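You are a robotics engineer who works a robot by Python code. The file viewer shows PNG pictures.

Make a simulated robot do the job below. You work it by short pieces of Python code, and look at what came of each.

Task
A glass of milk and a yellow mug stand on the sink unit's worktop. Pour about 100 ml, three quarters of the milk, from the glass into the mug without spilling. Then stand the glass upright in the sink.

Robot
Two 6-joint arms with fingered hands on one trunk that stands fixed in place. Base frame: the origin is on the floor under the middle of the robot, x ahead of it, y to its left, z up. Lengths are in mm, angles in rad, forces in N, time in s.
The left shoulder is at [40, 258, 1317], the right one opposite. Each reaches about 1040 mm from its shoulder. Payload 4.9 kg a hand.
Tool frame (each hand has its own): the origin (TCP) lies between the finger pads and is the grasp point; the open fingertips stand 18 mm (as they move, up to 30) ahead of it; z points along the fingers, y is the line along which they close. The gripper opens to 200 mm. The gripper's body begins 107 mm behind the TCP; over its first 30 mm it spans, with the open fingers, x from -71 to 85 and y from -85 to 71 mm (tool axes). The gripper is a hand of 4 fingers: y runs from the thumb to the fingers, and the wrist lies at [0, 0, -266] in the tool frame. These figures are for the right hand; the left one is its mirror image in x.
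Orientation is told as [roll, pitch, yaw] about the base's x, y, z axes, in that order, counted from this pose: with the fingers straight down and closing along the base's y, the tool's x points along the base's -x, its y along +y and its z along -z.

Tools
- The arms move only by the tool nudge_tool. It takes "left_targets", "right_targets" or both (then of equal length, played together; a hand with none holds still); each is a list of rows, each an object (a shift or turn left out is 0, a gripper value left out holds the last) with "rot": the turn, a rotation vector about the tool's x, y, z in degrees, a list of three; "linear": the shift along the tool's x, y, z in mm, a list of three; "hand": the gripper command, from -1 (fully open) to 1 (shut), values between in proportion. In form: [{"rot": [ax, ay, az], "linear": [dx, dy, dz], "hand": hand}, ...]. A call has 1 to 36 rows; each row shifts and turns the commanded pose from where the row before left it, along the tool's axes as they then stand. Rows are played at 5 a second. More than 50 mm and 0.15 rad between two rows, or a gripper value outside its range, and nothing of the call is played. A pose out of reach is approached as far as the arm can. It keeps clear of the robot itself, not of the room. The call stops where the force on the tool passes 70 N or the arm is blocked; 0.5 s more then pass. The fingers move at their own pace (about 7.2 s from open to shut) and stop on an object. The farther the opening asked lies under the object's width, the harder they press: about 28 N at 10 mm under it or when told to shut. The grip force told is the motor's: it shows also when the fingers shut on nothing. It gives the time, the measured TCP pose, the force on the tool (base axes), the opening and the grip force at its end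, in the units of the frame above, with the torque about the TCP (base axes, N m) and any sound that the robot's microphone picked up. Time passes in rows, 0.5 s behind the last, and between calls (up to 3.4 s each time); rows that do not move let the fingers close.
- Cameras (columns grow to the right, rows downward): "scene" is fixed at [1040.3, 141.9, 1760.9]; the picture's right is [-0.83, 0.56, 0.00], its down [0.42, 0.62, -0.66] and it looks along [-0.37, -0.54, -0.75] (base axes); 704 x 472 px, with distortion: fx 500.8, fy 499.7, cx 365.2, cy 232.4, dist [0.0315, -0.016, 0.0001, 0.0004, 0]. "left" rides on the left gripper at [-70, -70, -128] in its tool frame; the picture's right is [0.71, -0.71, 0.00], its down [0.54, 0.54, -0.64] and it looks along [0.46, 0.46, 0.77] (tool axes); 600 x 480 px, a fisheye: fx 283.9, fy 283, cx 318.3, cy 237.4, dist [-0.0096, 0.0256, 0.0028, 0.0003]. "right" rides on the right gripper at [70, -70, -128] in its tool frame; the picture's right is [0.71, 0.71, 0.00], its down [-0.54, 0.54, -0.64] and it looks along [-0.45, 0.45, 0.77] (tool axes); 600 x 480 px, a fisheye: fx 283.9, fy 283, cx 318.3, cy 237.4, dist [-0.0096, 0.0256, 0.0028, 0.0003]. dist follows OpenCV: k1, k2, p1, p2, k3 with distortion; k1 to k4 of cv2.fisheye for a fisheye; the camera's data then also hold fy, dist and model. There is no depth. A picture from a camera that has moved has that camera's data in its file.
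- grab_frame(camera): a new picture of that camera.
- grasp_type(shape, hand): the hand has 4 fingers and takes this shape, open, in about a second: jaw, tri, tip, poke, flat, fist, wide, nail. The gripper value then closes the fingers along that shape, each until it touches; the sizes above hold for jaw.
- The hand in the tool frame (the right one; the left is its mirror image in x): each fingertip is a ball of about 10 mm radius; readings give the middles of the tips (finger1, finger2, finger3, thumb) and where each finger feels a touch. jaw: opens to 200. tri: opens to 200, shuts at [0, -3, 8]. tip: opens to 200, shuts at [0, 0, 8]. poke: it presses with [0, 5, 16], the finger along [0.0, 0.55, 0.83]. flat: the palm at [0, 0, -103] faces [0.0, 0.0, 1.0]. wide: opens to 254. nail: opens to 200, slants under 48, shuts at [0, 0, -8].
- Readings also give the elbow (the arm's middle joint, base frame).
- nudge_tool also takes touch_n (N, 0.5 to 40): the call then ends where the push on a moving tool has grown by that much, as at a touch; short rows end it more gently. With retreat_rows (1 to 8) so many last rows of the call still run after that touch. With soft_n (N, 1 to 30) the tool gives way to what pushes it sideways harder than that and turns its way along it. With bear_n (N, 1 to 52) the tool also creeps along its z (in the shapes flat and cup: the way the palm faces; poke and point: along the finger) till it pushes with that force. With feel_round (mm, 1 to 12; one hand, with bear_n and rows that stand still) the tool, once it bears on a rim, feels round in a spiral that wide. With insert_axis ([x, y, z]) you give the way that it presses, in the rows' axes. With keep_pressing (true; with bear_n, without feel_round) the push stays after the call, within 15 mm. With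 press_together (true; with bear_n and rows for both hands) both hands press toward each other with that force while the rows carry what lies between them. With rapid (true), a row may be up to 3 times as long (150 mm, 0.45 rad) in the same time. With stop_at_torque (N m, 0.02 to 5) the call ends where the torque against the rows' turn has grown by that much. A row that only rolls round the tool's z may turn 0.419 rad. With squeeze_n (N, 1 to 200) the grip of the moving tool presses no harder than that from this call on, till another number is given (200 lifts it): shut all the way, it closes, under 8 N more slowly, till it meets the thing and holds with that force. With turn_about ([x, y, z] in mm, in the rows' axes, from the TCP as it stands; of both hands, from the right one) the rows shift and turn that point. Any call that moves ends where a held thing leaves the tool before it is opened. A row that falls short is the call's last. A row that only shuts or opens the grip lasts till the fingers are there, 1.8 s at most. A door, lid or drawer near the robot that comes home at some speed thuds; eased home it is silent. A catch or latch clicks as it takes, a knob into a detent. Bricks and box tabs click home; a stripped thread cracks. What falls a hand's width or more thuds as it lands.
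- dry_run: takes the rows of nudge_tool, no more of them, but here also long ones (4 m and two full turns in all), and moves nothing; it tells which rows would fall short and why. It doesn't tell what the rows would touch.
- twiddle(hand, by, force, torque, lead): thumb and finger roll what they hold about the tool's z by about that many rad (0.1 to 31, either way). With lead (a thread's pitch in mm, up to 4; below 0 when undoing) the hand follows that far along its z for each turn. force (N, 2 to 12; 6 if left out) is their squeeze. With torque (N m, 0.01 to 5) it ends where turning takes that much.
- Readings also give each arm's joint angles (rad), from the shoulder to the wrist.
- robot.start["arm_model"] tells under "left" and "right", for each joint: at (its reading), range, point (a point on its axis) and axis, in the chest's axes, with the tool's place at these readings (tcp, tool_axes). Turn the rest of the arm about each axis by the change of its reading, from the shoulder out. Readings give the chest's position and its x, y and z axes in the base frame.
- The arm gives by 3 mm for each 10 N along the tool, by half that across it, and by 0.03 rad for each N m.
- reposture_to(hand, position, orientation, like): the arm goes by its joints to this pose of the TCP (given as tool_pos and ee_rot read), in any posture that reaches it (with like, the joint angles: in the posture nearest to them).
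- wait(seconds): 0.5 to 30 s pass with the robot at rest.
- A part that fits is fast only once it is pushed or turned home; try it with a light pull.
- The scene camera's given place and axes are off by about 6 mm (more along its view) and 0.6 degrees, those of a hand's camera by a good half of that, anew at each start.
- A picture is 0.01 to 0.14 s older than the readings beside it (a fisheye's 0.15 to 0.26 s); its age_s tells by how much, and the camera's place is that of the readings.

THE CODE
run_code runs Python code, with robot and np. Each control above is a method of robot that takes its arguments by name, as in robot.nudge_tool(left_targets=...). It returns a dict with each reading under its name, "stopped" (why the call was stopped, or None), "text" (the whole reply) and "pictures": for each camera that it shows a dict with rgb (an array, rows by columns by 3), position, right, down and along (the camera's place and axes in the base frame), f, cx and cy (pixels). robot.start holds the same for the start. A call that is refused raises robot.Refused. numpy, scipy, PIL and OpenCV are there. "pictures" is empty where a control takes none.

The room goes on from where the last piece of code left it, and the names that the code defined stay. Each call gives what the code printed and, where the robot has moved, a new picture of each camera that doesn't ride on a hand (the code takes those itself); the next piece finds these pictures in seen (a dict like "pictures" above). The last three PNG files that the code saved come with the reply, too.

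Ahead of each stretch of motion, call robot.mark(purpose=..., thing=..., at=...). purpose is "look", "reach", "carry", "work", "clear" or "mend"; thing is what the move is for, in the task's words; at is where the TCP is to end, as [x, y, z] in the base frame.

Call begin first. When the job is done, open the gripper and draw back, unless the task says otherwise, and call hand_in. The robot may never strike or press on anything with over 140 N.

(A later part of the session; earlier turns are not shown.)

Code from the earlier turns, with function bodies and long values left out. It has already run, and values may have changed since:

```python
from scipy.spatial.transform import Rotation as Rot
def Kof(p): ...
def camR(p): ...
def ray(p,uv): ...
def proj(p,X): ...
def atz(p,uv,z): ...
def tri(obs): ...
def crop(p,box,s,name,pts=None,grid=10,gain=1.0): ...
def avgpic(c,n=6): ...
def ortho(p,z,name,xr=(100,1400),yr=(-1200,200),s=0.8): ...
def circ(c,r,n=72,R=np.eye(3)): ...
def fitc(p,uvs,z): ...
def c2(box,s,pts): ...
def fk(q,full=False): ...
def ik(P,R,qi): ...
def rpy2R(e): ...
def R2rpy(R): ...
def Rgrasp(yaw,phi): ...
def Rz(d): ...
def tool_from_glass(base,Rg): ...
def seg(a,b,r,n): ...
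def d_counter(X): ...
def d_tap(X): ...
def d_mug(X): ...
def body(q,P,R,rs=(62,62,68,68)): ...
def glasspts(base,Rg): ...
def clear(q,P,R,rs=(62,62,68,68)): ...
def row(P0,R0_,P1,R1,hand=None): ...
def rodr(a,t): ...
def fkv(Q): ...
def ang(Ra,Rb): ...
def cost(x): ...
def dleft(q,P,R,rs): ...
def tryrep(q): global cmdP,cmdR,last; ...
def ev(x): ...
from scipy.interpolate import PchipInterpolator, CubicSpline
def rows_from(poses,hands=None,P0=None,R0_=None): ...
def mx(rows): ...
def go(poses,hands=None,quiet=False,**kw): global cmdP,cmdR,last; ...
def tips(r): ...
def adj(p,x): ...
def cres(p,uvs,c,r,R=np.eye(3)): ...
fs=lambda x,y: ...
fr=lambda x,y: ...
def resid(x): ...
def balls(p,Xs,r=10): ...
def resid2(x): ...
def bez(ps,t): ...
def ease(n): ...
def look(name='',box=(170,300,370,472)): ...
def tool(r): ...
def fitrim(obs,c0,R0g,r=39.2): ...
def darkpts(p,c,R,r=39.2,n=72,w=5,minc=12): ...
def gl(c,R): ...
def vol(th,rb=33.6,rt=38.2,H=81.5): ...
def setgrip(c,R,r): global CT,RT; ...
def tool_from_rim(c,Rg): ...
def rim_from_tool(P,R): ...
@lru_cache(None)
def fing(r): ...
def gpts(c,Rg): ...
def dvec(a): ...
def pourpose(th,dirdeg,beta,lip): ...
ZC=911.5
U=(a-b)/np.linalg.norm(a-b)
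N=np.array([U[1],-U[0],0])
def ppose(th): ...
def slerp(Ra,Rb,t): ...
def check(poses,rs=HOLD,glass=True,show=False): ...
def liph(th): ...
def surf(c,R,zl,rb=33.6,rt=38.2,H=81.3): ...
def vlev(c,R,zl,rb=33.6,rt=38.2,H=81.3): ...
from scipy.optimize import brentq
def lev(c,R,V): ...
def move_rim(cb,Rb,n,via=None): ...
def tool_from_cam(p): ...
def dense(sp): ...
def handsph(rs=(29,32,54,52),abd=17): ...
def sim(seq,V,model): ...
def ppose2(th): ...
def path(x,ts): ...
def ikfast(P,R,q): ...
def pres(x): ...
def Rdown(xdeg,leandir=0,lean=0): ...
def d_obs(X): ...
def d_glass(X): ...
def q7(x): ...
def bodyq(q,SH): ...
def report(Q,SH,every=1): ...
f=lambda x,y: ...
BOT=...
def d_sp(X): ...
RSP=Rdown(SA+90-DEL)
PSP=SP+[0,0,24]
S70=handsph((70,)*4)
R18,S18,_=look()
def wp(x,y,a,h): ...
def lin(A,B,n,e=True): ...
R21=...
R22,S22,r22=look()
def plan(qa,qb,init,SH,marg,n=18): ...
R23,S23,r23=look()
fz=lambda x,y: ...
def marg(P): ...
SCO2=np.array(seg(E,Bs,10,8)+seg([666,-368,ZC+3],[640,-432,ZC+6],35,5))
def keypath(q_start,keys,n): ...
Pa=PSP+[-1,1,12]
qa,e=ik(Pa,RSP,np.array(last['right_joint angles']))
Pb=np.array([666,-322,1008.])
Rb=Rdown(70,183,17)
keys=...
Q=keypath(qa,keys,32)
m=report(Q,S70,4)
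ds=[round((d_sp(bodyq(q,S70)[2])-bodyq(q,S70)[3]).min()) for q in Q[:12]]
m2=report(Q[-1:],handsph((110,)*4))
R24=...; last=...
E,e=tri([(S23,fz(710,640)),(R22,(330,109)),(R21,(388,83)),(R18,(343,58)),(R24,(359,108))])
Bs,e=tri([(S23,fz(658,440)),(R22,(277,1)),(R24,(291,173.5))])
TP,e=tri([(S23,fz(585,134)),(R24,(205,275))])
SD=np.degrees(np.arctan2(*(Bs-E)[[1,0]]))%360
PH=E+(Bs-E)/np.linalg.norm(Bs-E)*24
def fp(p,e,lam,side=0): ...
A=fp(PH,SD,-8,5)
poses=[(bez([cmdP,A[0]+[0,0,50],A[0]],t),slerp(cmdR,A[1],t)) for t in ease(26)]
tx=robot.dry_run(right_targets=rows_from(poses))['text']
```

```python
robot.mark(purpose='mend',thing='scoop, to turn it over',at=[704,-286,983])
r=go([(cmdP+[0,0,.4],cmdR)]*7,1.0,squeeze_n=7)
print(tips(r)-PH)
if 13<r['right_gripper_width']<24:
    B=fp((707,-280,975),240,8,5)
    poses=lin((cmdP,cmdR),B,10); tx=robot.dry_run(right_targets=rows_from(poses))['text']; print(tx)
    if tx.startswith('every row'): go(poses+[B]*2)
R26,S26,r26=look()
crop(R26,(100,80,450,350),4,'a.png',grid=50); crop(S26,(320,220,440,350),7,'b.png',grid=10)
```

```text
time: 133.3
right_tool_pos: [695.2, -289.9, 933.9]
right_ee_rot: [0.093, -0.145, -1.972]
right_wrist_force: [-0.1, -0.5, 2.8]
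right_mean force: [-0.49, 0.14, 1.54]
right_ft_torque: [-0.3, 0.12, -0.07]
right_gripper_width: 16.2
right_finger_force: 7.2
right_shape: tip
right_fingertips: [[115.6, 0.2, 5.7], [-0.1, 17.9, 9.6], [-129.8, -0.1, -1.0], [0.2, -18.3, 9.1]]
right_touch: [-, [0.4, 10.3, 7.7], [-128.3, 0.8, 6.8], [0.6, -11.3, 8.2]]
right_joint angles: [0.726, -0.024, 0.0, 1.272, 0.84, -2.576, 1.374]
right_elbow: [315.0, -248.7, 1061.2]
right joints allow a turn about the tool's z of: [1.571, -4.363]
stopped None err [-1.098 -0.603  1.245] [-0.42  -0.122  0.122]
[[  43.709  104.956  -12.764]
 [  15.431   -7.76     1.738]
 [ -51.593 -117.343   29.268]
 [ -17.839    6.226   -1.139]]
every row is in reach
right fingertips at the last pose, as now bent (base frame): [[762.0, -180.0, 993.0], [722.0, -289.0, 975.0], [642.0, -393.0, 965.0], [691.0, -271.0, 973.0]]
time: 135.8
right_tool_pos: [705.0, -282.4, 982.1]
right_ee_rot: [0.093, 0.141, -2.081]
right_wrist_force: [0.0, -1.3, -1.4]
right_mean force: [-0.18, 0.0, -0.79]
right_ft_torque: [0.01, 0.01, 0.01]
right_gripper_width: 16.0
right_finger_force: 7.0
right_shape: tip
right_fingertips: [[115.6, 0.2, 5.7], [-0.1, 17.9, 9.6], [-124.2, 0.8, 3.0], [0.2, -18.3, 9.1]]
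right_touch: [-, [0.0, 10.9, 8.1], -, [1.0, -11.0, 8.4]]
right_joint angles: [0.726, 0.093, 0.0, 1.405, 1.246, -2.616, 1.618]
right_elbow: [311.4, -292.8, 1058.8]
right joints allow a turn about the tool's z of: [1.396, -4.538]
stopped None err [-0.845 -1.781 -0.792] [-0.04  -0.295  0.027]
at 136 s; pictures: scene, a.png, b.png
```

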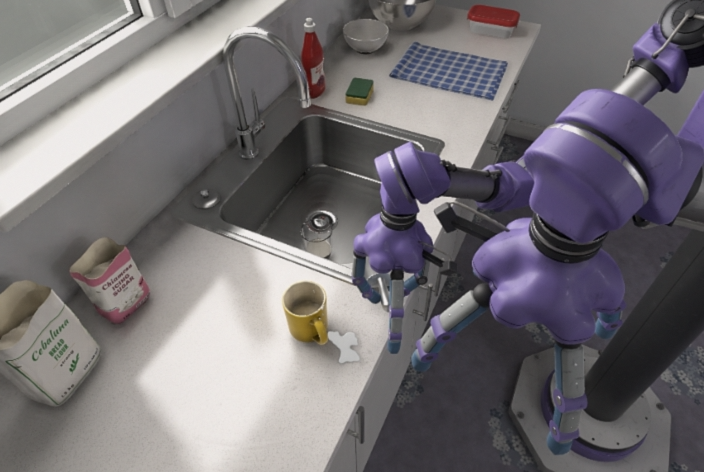

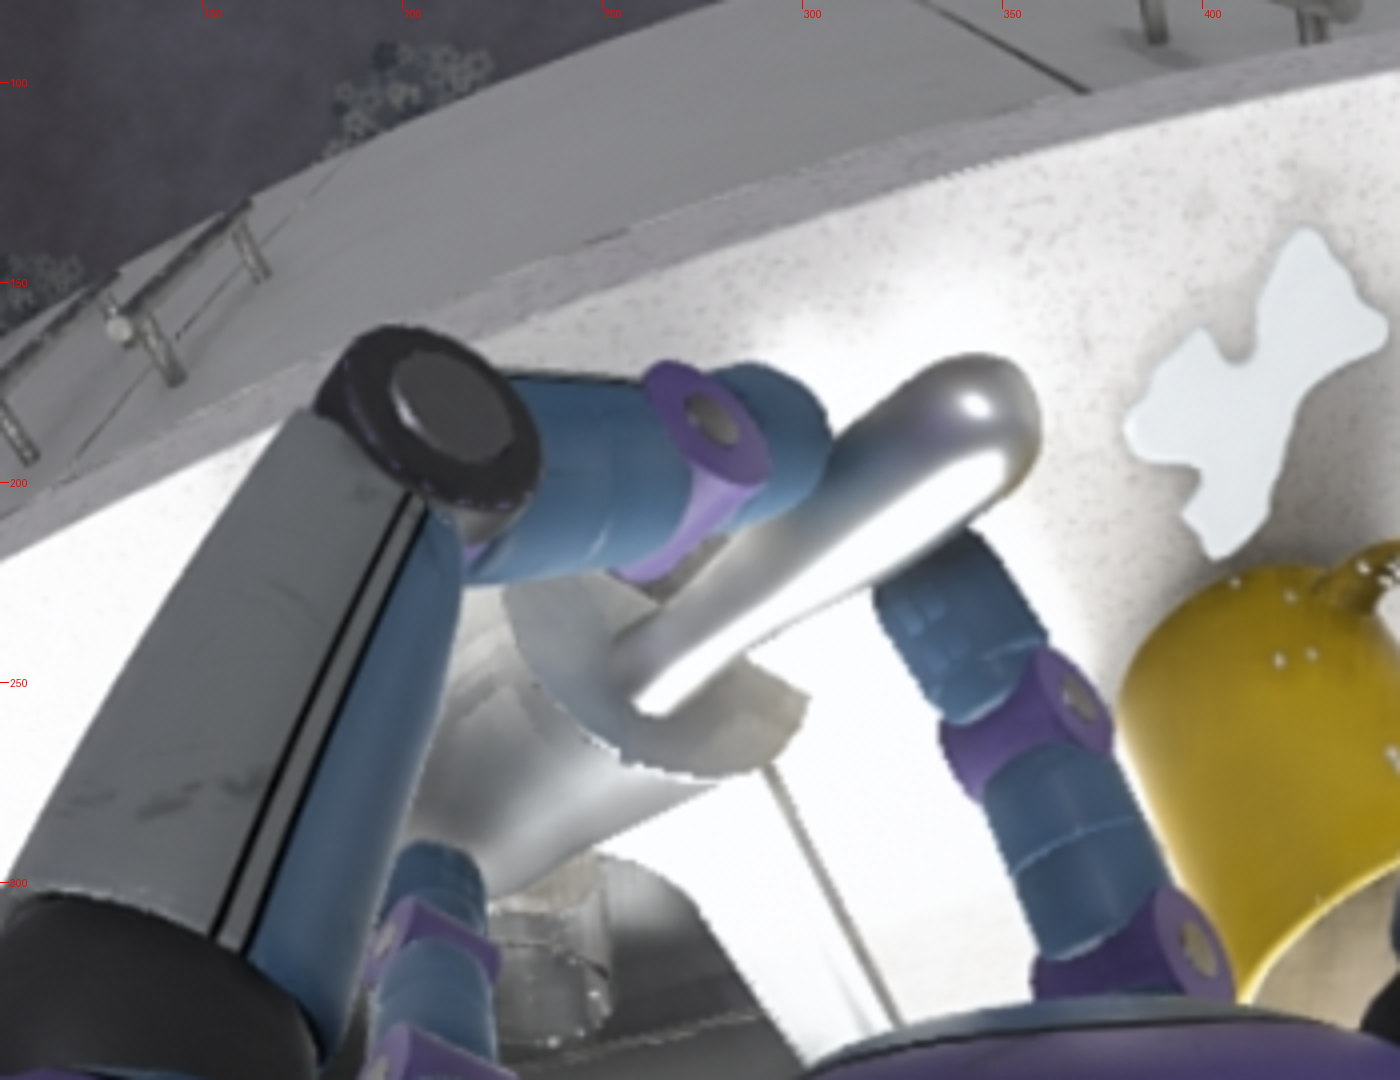

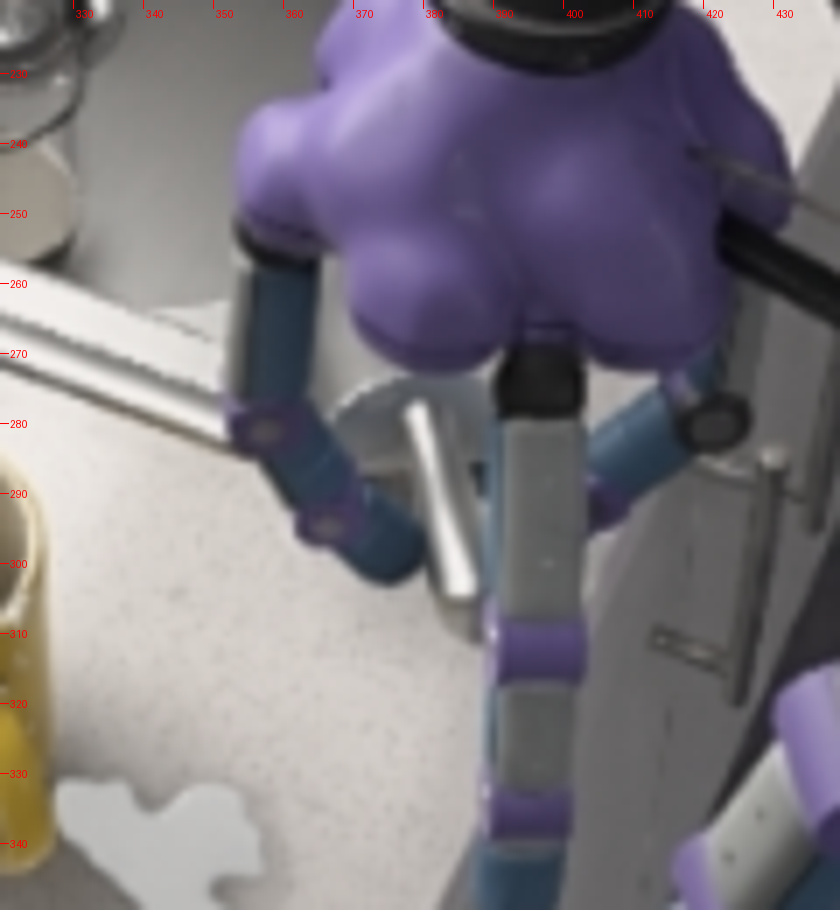

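```python
qa,_=ik(cmdP,cmdR,np.array(last['right_joint angles']))
Q=keypath(qa,[fp((708,-292,1045),224,23,4),fp((690,-325,1108),210,34,0)],16); poses=[fk(q) for q in Q]; print(np.min(Q,0),mx(rows_from(poses)))
tx=robot.dry_run(right_targets=rows_from(poses))['text']; print(tx)
if tx.startswith('every row'):
    robot.mark(purpose='mend',thing='scoop, to turn it over',at=poses[-1][0].tolist())
    go(poses+[poses[-1]]*3)
R27,S27,r27=look()
crop(R27,(100,80,450,350),4,'a.png',grid=50); crop(S27,(320,180,480,340),6,'b.png',grid=10)
```

```text
[ 0.632  0.093  0.     1.397  1.252 -2.618  1.627] (np.float64(13.6), np.float64(0.064))
every row is in reach
right fingertips at the last pose, as now bent (base frame): [[771.0, -278.0, 1174.0], [698.0, -341.0, 1107.0], [598.0, -378.0, 1042.0], [680.0, -310.0, 1108.0]]
time: 139.7
right_tool_pos: [685.7, -327.3, 1113.6]
right_ee_rot: [0.003, 0.596, -2.608]
right_wrist_force: [0.2, 0.0, -1.0]
right_mean force: [-0.1, 0.09, -1.17]
right_ft_torque: [0.02, -0.01, -0.01]
right_gripper_width: 15.6
right_finger_force: 6.9
right_shape: tip
right_fingertips: [[115.6, 0.2, 5.7], [-0.1, 17.9, 9.6], [-115.7, 0.0, 6.9], [0.2, -18.3, 9.1]]
right_touch: [-, [-0.8, 9.4, 7.6], -, [0.6, -10.8, 7.7]]
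right_joint angles: [0.625, 0.466, 0.0, 1.782, 1.609, -2.285, 2.124]
right_elbow: [261.7, -425.3, 1065.8]
right joints allow a turn about the tool's z of: [0.873, -5.061]
stopped None err [-0.426 -0.063 -1.032] [-0.048 -0.2    0.476]
at 140 s; pictures: scene, a.png, b.png
```

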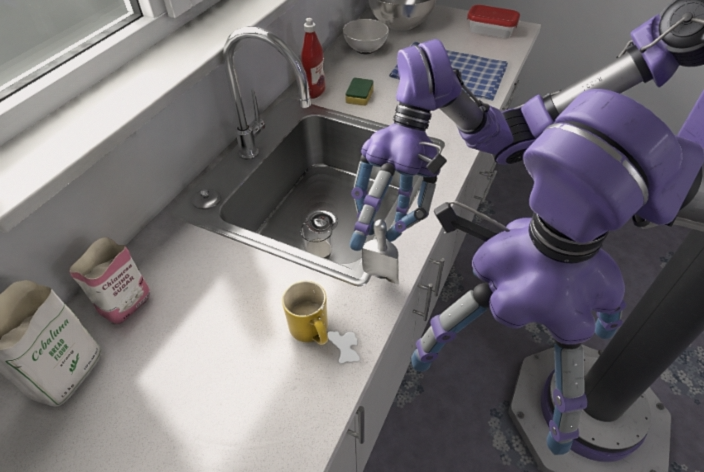

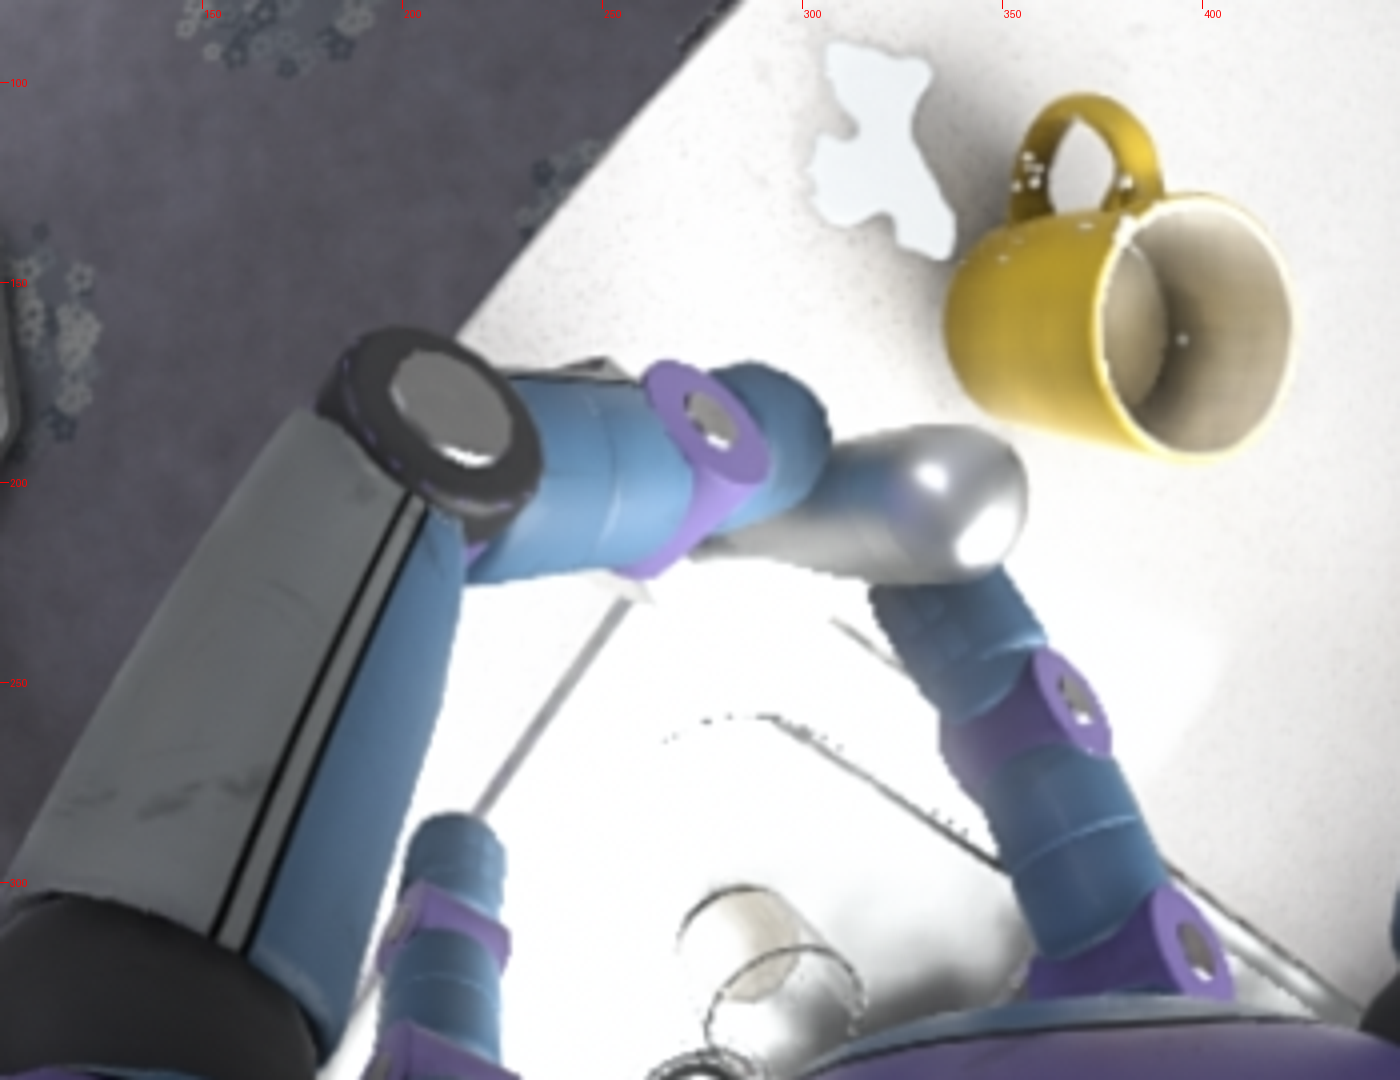

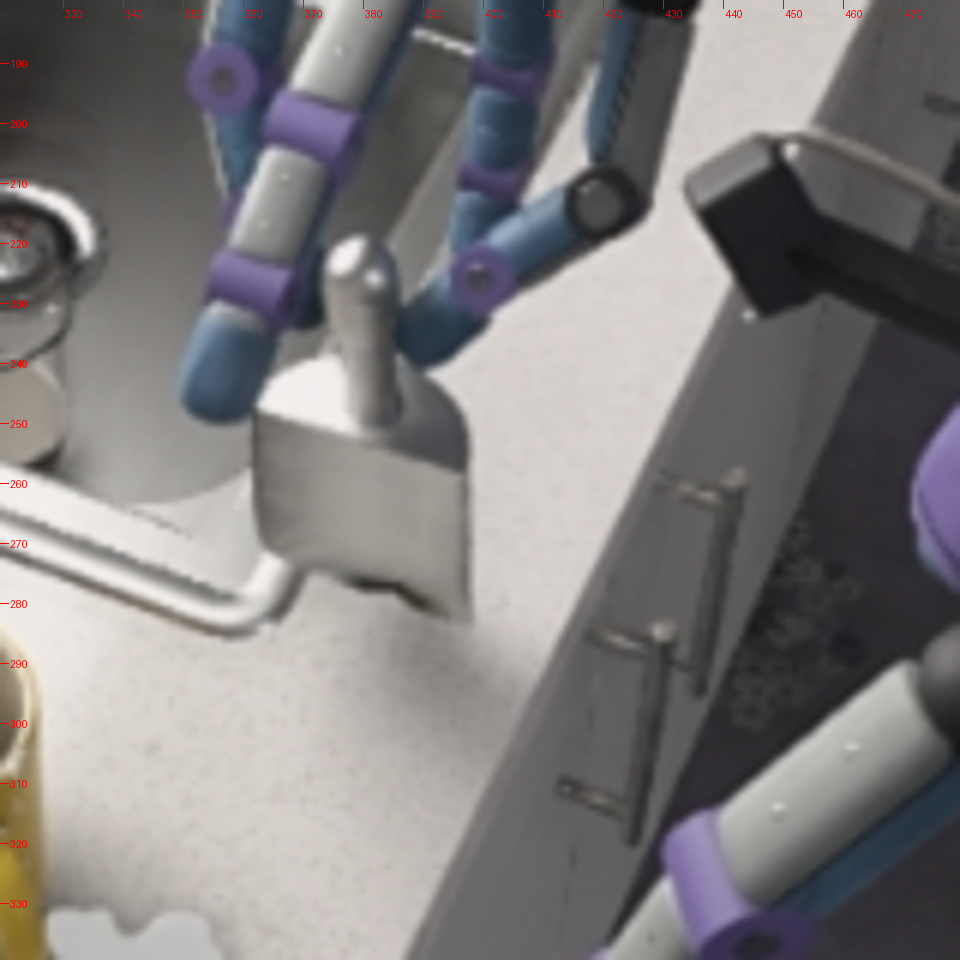

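```python
pin=tips(r27)[[1,3]].mean(0); print(pin)
for h in (0,8,16,24):
    X=atz(S27,(382,277),ZC+h); print(h,X,np.linalg.norm(X-pin),X@U,X@N)
print(pin@U,pin@N)
print('end',tri([(S27,(379.5,224)),(R27,(339,205))]),'corner',tri([(S27,(397.5,257.5)),(R27,(251,169))]),tri([(S27,(362,248)),(R27,(263,230))]))
o,d=ray(S27,(382.5,247)); s_=brentq(lambda s:np.linalg.norm(o+d*s-pin)-54,np.linalg.norm(pin-o),2000); print('base',o+d*s_,(o+d*s_-pin)@U)
```

```text
[ 690.167 -324.461 1105.89 ]
0 [ 655.858 -359.413  911.5  ] 200.4648418731425 383.7960915875796 641.8937639583067
8 [ 659.457 -354.7    919.5  ] 191.30757255433073 389.2861206711421 639.6498804885142
16 [ 663.057 -349.986  927.5  ] 182.234389374689 394.77614975470465 637.4059970187216
24 [ 666.656 -345.273  935.5  ] 173.25850308030985 400.2661788382671 635.1621135489289
431.0759990411657 629.1100723054362
end (array([ 693.674, -322.163, 1133.084]), [0.2, 0.2]) corner (array([ 671.361, -294.641, 1054.383]), [0.3, 0.3]) (array([ 679.205, -371.979,  998.262]), [16.9, 16.9])
base [ 678.956 -331.036 1053.477] -12.996677339640323
at 140 s; pictures: none, as the robot has not moved
```

```python
p1=U*436+N*622+[0,0,1104]
B=fp(p1,210.4,52); poses=lin((cmdP,cmdR),B,7); tx=robot.dry_run(right_targets=rows_from(poses+[(B[0]-[0,0,22],B[1])]))['text']; print(tx)
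if tx.startswith('every row'):
    robot.mark(purpose='mend',thing='scoop, to turn it over',at=(B[0]-[0,0,10]).tolist())
    go(poses+[(B[0]-[0,0,2*i],B[1]) for i in range(1,10)],touch_n=2.0)
R28,S28,r28=look(); pin=tips(r28)[[1,3]].mean(0); print(pin,pin@U,pin@N)
crop(R28,(100,80,450,350),4,'a.png',grid=50); crop(S28,(320,180,480,340),6,'b.png',grid=10,pts=proj(S28,[[*pin[:2],ZC]]))
```

```text
every row is in reach
right fingertips at the last pose, as now bent (base frame): [[749.0, -281.0, 1175.0], [699.0, -331.0, 1081.0], [628.0, -353.0, 991.0], [681.0, -301.0, 1082.0]]
time: 142.8
right_tool_pos: [684.2, -320.3, 1100.7]
right_ee_rot: [0.005, 0.909, -2.605]
right_wrist_force: [0.3, -0.4, 0.3]
right_ft_torque: [-0.04, 0.01, -0.03]
right_gripper_width: 15.5
right_finger_force: 6.3
right_shape: tip
right_fingertips: [[115.6, 0.2, 5.7], [-0.5, 16.7, 9.0], [-115.7, 0.0, 6.9], [0.2, -18.3, 9.1]]
right_touch: [-, [0.7, 10.1, 7.9], -, [0.8, -11.0, 9.0]]
right_joint angles: [0.349, 0.677, 0.0, 1.922, 1.471, -1.543, 1.794]
right_elbow: [170.9, -493.3, 1054.8]
right joints allow a turn about the tool's z of: [1.222, -4.712]
stopped in row 13 (right hand): the force on the tool changed by as much as was asked; the commanded pose now lies on the row's line, as far along as the tool got
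stopped stopped in row 13 (right hand): the force on the tool changed by as much as was asked; the commanded pose now lies on the row's line, as far along as the tool got err [-1.179 -1.273  9.775] [-0.11  -0.16   0.119]
[ 689.874 -316.047 1095.018] 435.0806582802583 621.7042862571734
at 143 s; pictures: scene, a.png, b.png
```

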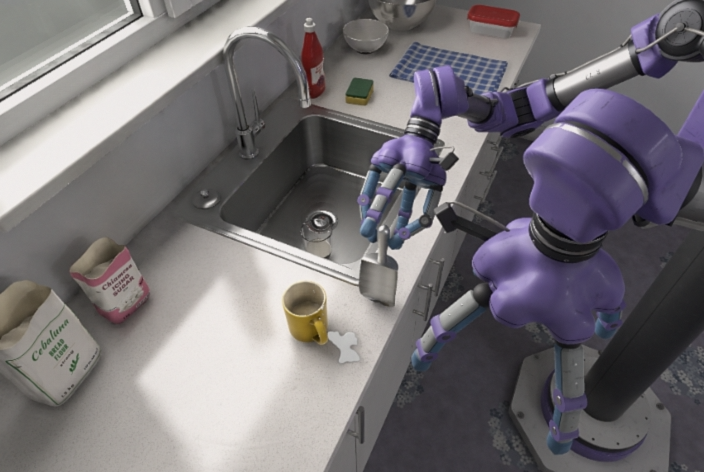

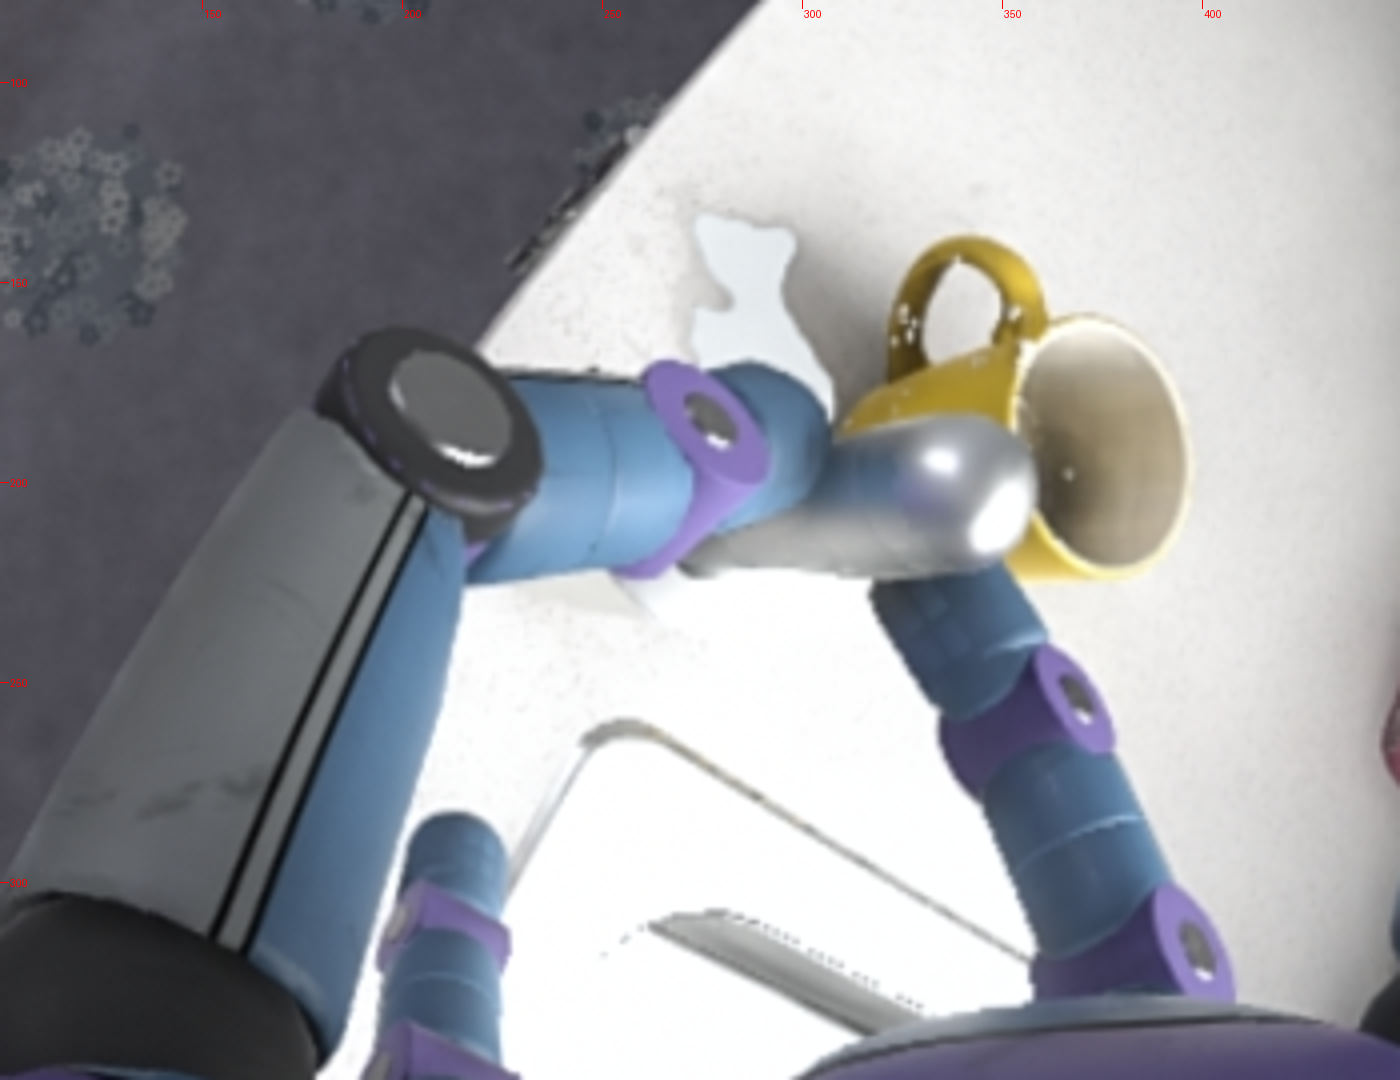

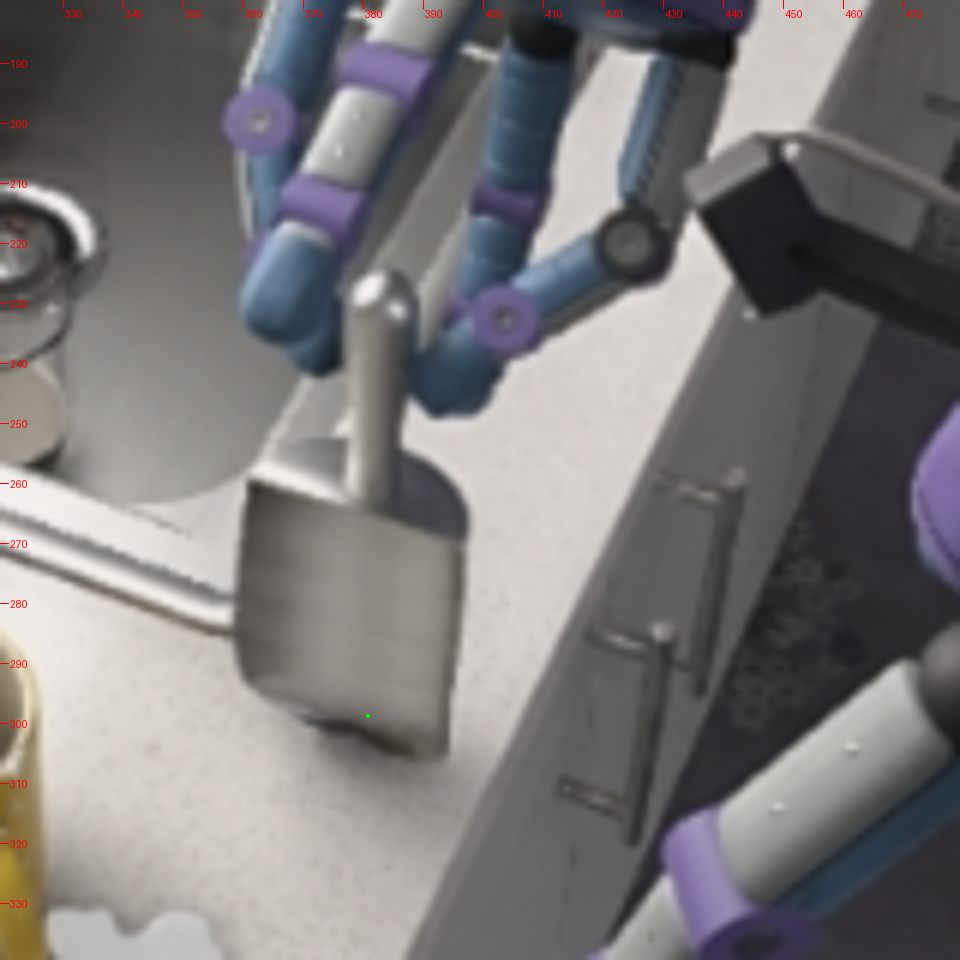

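```python
p0=cmdP+cmdR[:,2]*8; Lh=p0[2]-ZC; T0=np.array([*p0[:2],ZC])+U*5
poses=[]
for t in ease(22):
    a=1.6+t*(81.6-1.6); Lr=Lh-np.interp(a,[1.6,4,15,40,82],[0,.8,1.5,5,12]); p=T0-U*Lr*np.sin(np.radians(a))+[0,0,Lr*np.cos(np.radians(a))]+N*3*t
    poses.append(fp(p,210.4,np.interp(a,[1.6,10,35,60,82],[52,50,32,15,2]),np.interp(a,[10,82],[0,7])))
q=np.array(last['right_joint angles']); Q=[]
for P,R in poses: q,e=ik(P,R,q); Q.append(q)
print(np.max(Q,0),np.min(Q,0),[round((P+R@[-116,0,7])[2]-10-ZC) for P,R in poses],poses[-1][0],mx(rows_from(poses)))
tx=robot.dry_run(right_targets=rows_from(poses))['text']; print(tx)
if tx.startswith('every row') and np.max(Q,0)[1]<1.3:
    robot.mark(purpose='mend',thing='scoop, to turn it over',at=poses[-1][0].tolist())
    go(poses+[poses[-1]]*2)
R29,S29,r29=look(); pin=tips(r29)[[1,3]].mean(0); print(pin,pin@U,pin@N)
crop(R29,(0,0,600,480),2,'a.png',grid=50); crop(S29,(320,180,480,340),6,'b.png',grid=10)
```

```text
[ 0.348  0.847  0.     2.007  1.782 -1.515  2.472] [ 0.297  0.458  0.     1.88   1.474 -2.862  1.801] [83, 83, 83, 82, 83, 83, 83, 82, 79, 76, 71, 66, 59, 52, 45, 38, 30, 24, 19, 15, 13, 12] [ 547.658 -402.771  944.612] (np.float64(16.5), np.float64(0.067))
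every row is in reach
right fingertips at the last pose, as now bent (base frame): [[648.0, -343.0, 943.0], [557.0, -417.0, 938.0], [449.0, -461.0, 933.0], [539.0, -387.0, 935.0]]
time: 147.7
right_tool_pos: [548.1, -403.2, 945.6]
right_ee_rot: [0.119, 0.068, -2.607]
right_wrist_force: [0.0, 0.3, -1.0]
right_mean force: [0.38, -0.19, -0.79]
right_ft_torque: [0.03, -0.01, 0.01]
right_gripper_width: 15.8
right_finger_force: 3.2
right_shape: tip
right_fingertips: [[130.3, -0.4, -1.6], [0.2, 17.7, 9.1], [-130.9, -0.5, -1.4], [0.2, -18.3, 9.1]]
right_touch: [-, [-1.8, 10.2, 8.3], -, [-0.6, -10.6, 8.3]]
right_joint angles: [0.314, 0.471, 0.0, 1.892, 1.733, -2.847, 2.443]
right_elbow: [174.1, -428.2, 1013.2]
right joints allow a turn about the tool's z of: [0.524, -5.411]
stopped None err [ 0.442 -0.429  0.988] [ 0.982 -1.367 -0.033]
[ 549.201 -403.458  936.563] 269.51562210595887 625.9079832385946
at 148 s; pictures: scene, a.png, b.png
```

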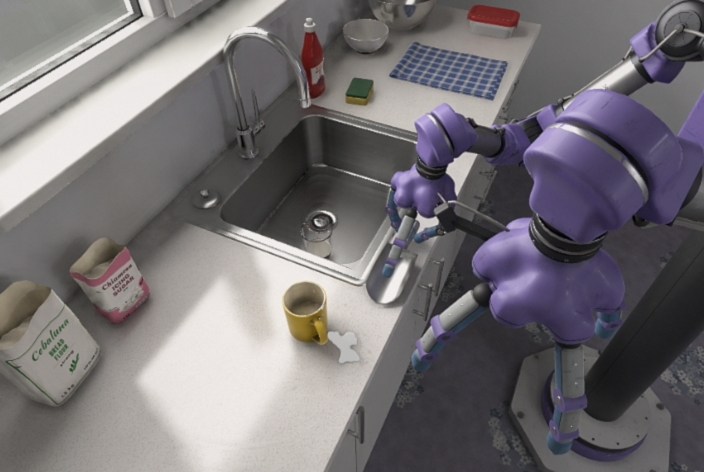

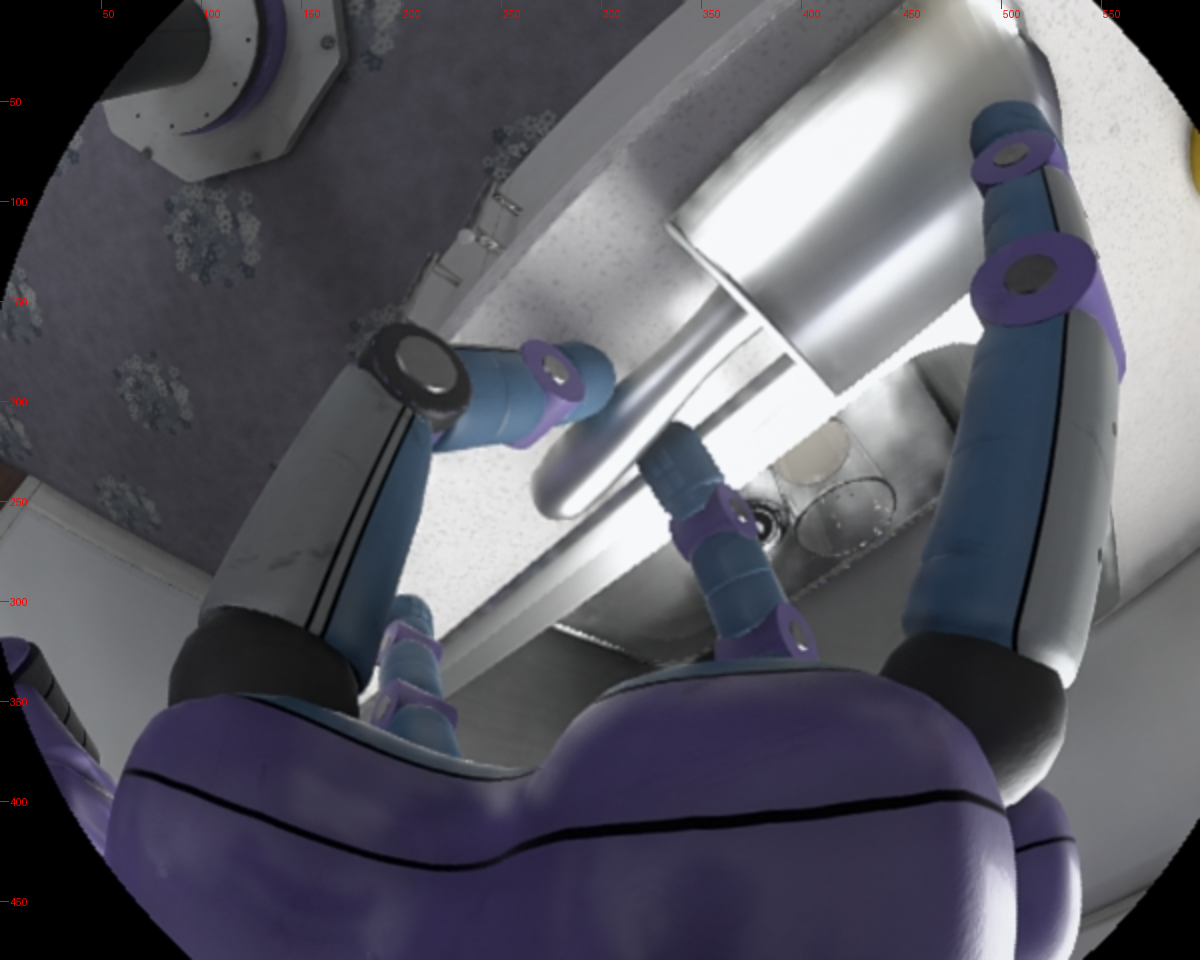

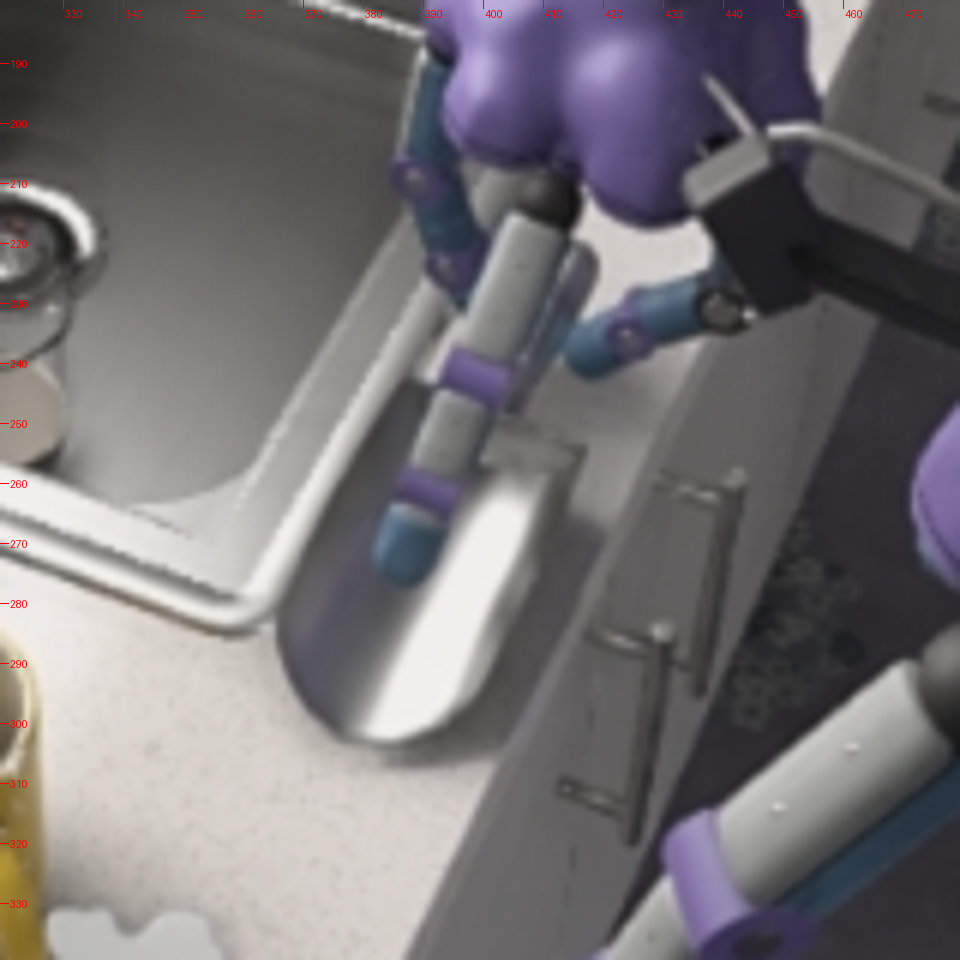

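```python
robot.mark(purpose='mend',thing='scoop, to put it back',at=[566,-394,940])
P_,R_=tool(r29); cmdR_old=cmdR.copy()
B=(np.array([562,-397,990.]),Rdown(55,205,16))
poses=[(cmdP-[0,0,min(2,i+1)],cmdR) for i in range(7)]; A=poses[-1]
poses+=[(bez([A[0],A[0]+[0,0,35],B[0]],t),slerp(A[1],B[1],t**2)) for t in ease(10)]
print([round((P+R@[-146,0,-11])[2]-10-ZC) for P,R in poses],[round((P+R@[146,0,-11])[2]-10-ZC) for P,R in poses],mx(rows_from(poses)))
tx=robot.dry_run(right_targets=rows_from(poses))['text']; print(tx)
q=np.array(last['right_joint angles'])
for P,R in poses[6:]: q,e=ik(P,R,q); print(q,round(e,1))
```

```text
[27, 26, 26, 26, 26, 26, 26, 28, 33, 39, 45, 48, 50, 49, 47, 45, 44] [39, 38, 38, 38, 38, 38, 38, 40, 45, 53, 63, 74, 86, 97, 106, 112, 114] (np.float64(7.9), np.float64(0.094))
every row is in reach
right fingertips at the last pose, as now bent (base frame): [[631.0, -293.0, 1028.0], [579.0, -406.0, 987.0], [491.0, -502.0, 959.0], [549.0, -386.0, 983.0]]
[ 0.314  0.453  0.     1.878  1.712 -2.862  2.438] 4.6
[ 0.314  0.458  0.     1.88   1.718 -2.862  2.44 ] 5.4
[ 0.316  0.468  0.     1.887  1.735 -2.862  2.445] 7.2
[ 0.32   0.484  0.     1.897  1.763 -2.862  2.443] 8.1
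[ 0.327  0.501  0.     1.907  1.797 -2.862  2.428] 6.7
[ 0.338  0.517  0.     1.914  1.835 -2.862  2.395] 2.2
[ 0.336  0.552  0.     1.924  1.808 -2.759  2.26 ] 0.0
[ 0.324  0.603  0.     1.933  1.767 -2.609  2.086] 0.0
[ 0.309  0.652  0.     1.937  1.748 -2.479  1.933] 0.0
[ 0.298  0.689  0.     1.936  1.742 -2.388  1.824] 0.0
[ 0.293  0.702  0.     1.935  1.742 -2.354  1.783] 0.0
at 148 s; pictures: scene
```

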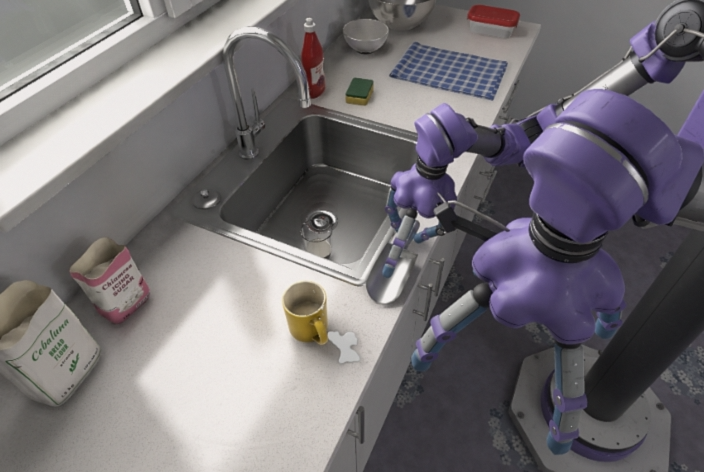

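```python
A=fp(pin-[0,0,3],210.4,6,6)
poses=[(cmdP+(A[0]-cmdP)*t,slerp(cmdR,A[1],t)) for t in (.4,.8,1,1,1,1,1)]
poses+=[(bez([A[0],A[0]+[0,0,35],B[0]],t),slerp(A[1],B[1],t**1.3)) for t in ease(10)]
print([round((P+R@[-146,0,-11])[2]-10-ZC) for P,R in poses])
robot.mark(purpose='mend',thing='scoop, to put it back',at=[566,-394,940])
r=go(poses,[1,1]+[.5]*15)
if not r['stopped']: last=robot.grasp_type(shape='jaw',hand='right')
R30,S30,r30=look()
crop(R30,(0,0,600,480),2,'a.png',grid=50); crop(S30,(320,180,480,340),6,'b.png',grid=10)
```

```text
[23, 18, 16, 16, 16, 16, 16, 17, 22, 27, 32, 37, 40, 43, 44, 44, 44]
time: 151.6
right_tool_pos: [561.2, -396.6, 991.6]
right_ee_rot: [0.146, 0.264, -2.164]
right_wrist_force: [0.1, 0.9, 0.6]
right_ft_torque: [-0.01, 0.0, 0.01]
right_gripper_width: 48.1
right_finger_force: 0.1
right_shape: tip
right_fingertips: [[146.2, 0.7, -12.4], [0.6, 35.5, 9.5], [-144.1, -0.2, -11.0], [-0.2, -35.0, 8.5]]
right_joint angles: [0.272, 0.744, 0.0, 1.948, 1.737, -2.276, 1.752]
right_elbow: [148.9, -510.5, 1061.2]
right joints allow a turn about the tool's z of: [1.222, -4.712]
stopped None err [-0.8  0.4  1.6] [ 0.979 -0.901 -0.029]
at 153 s; pictures: scene, a.png, b.png
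```

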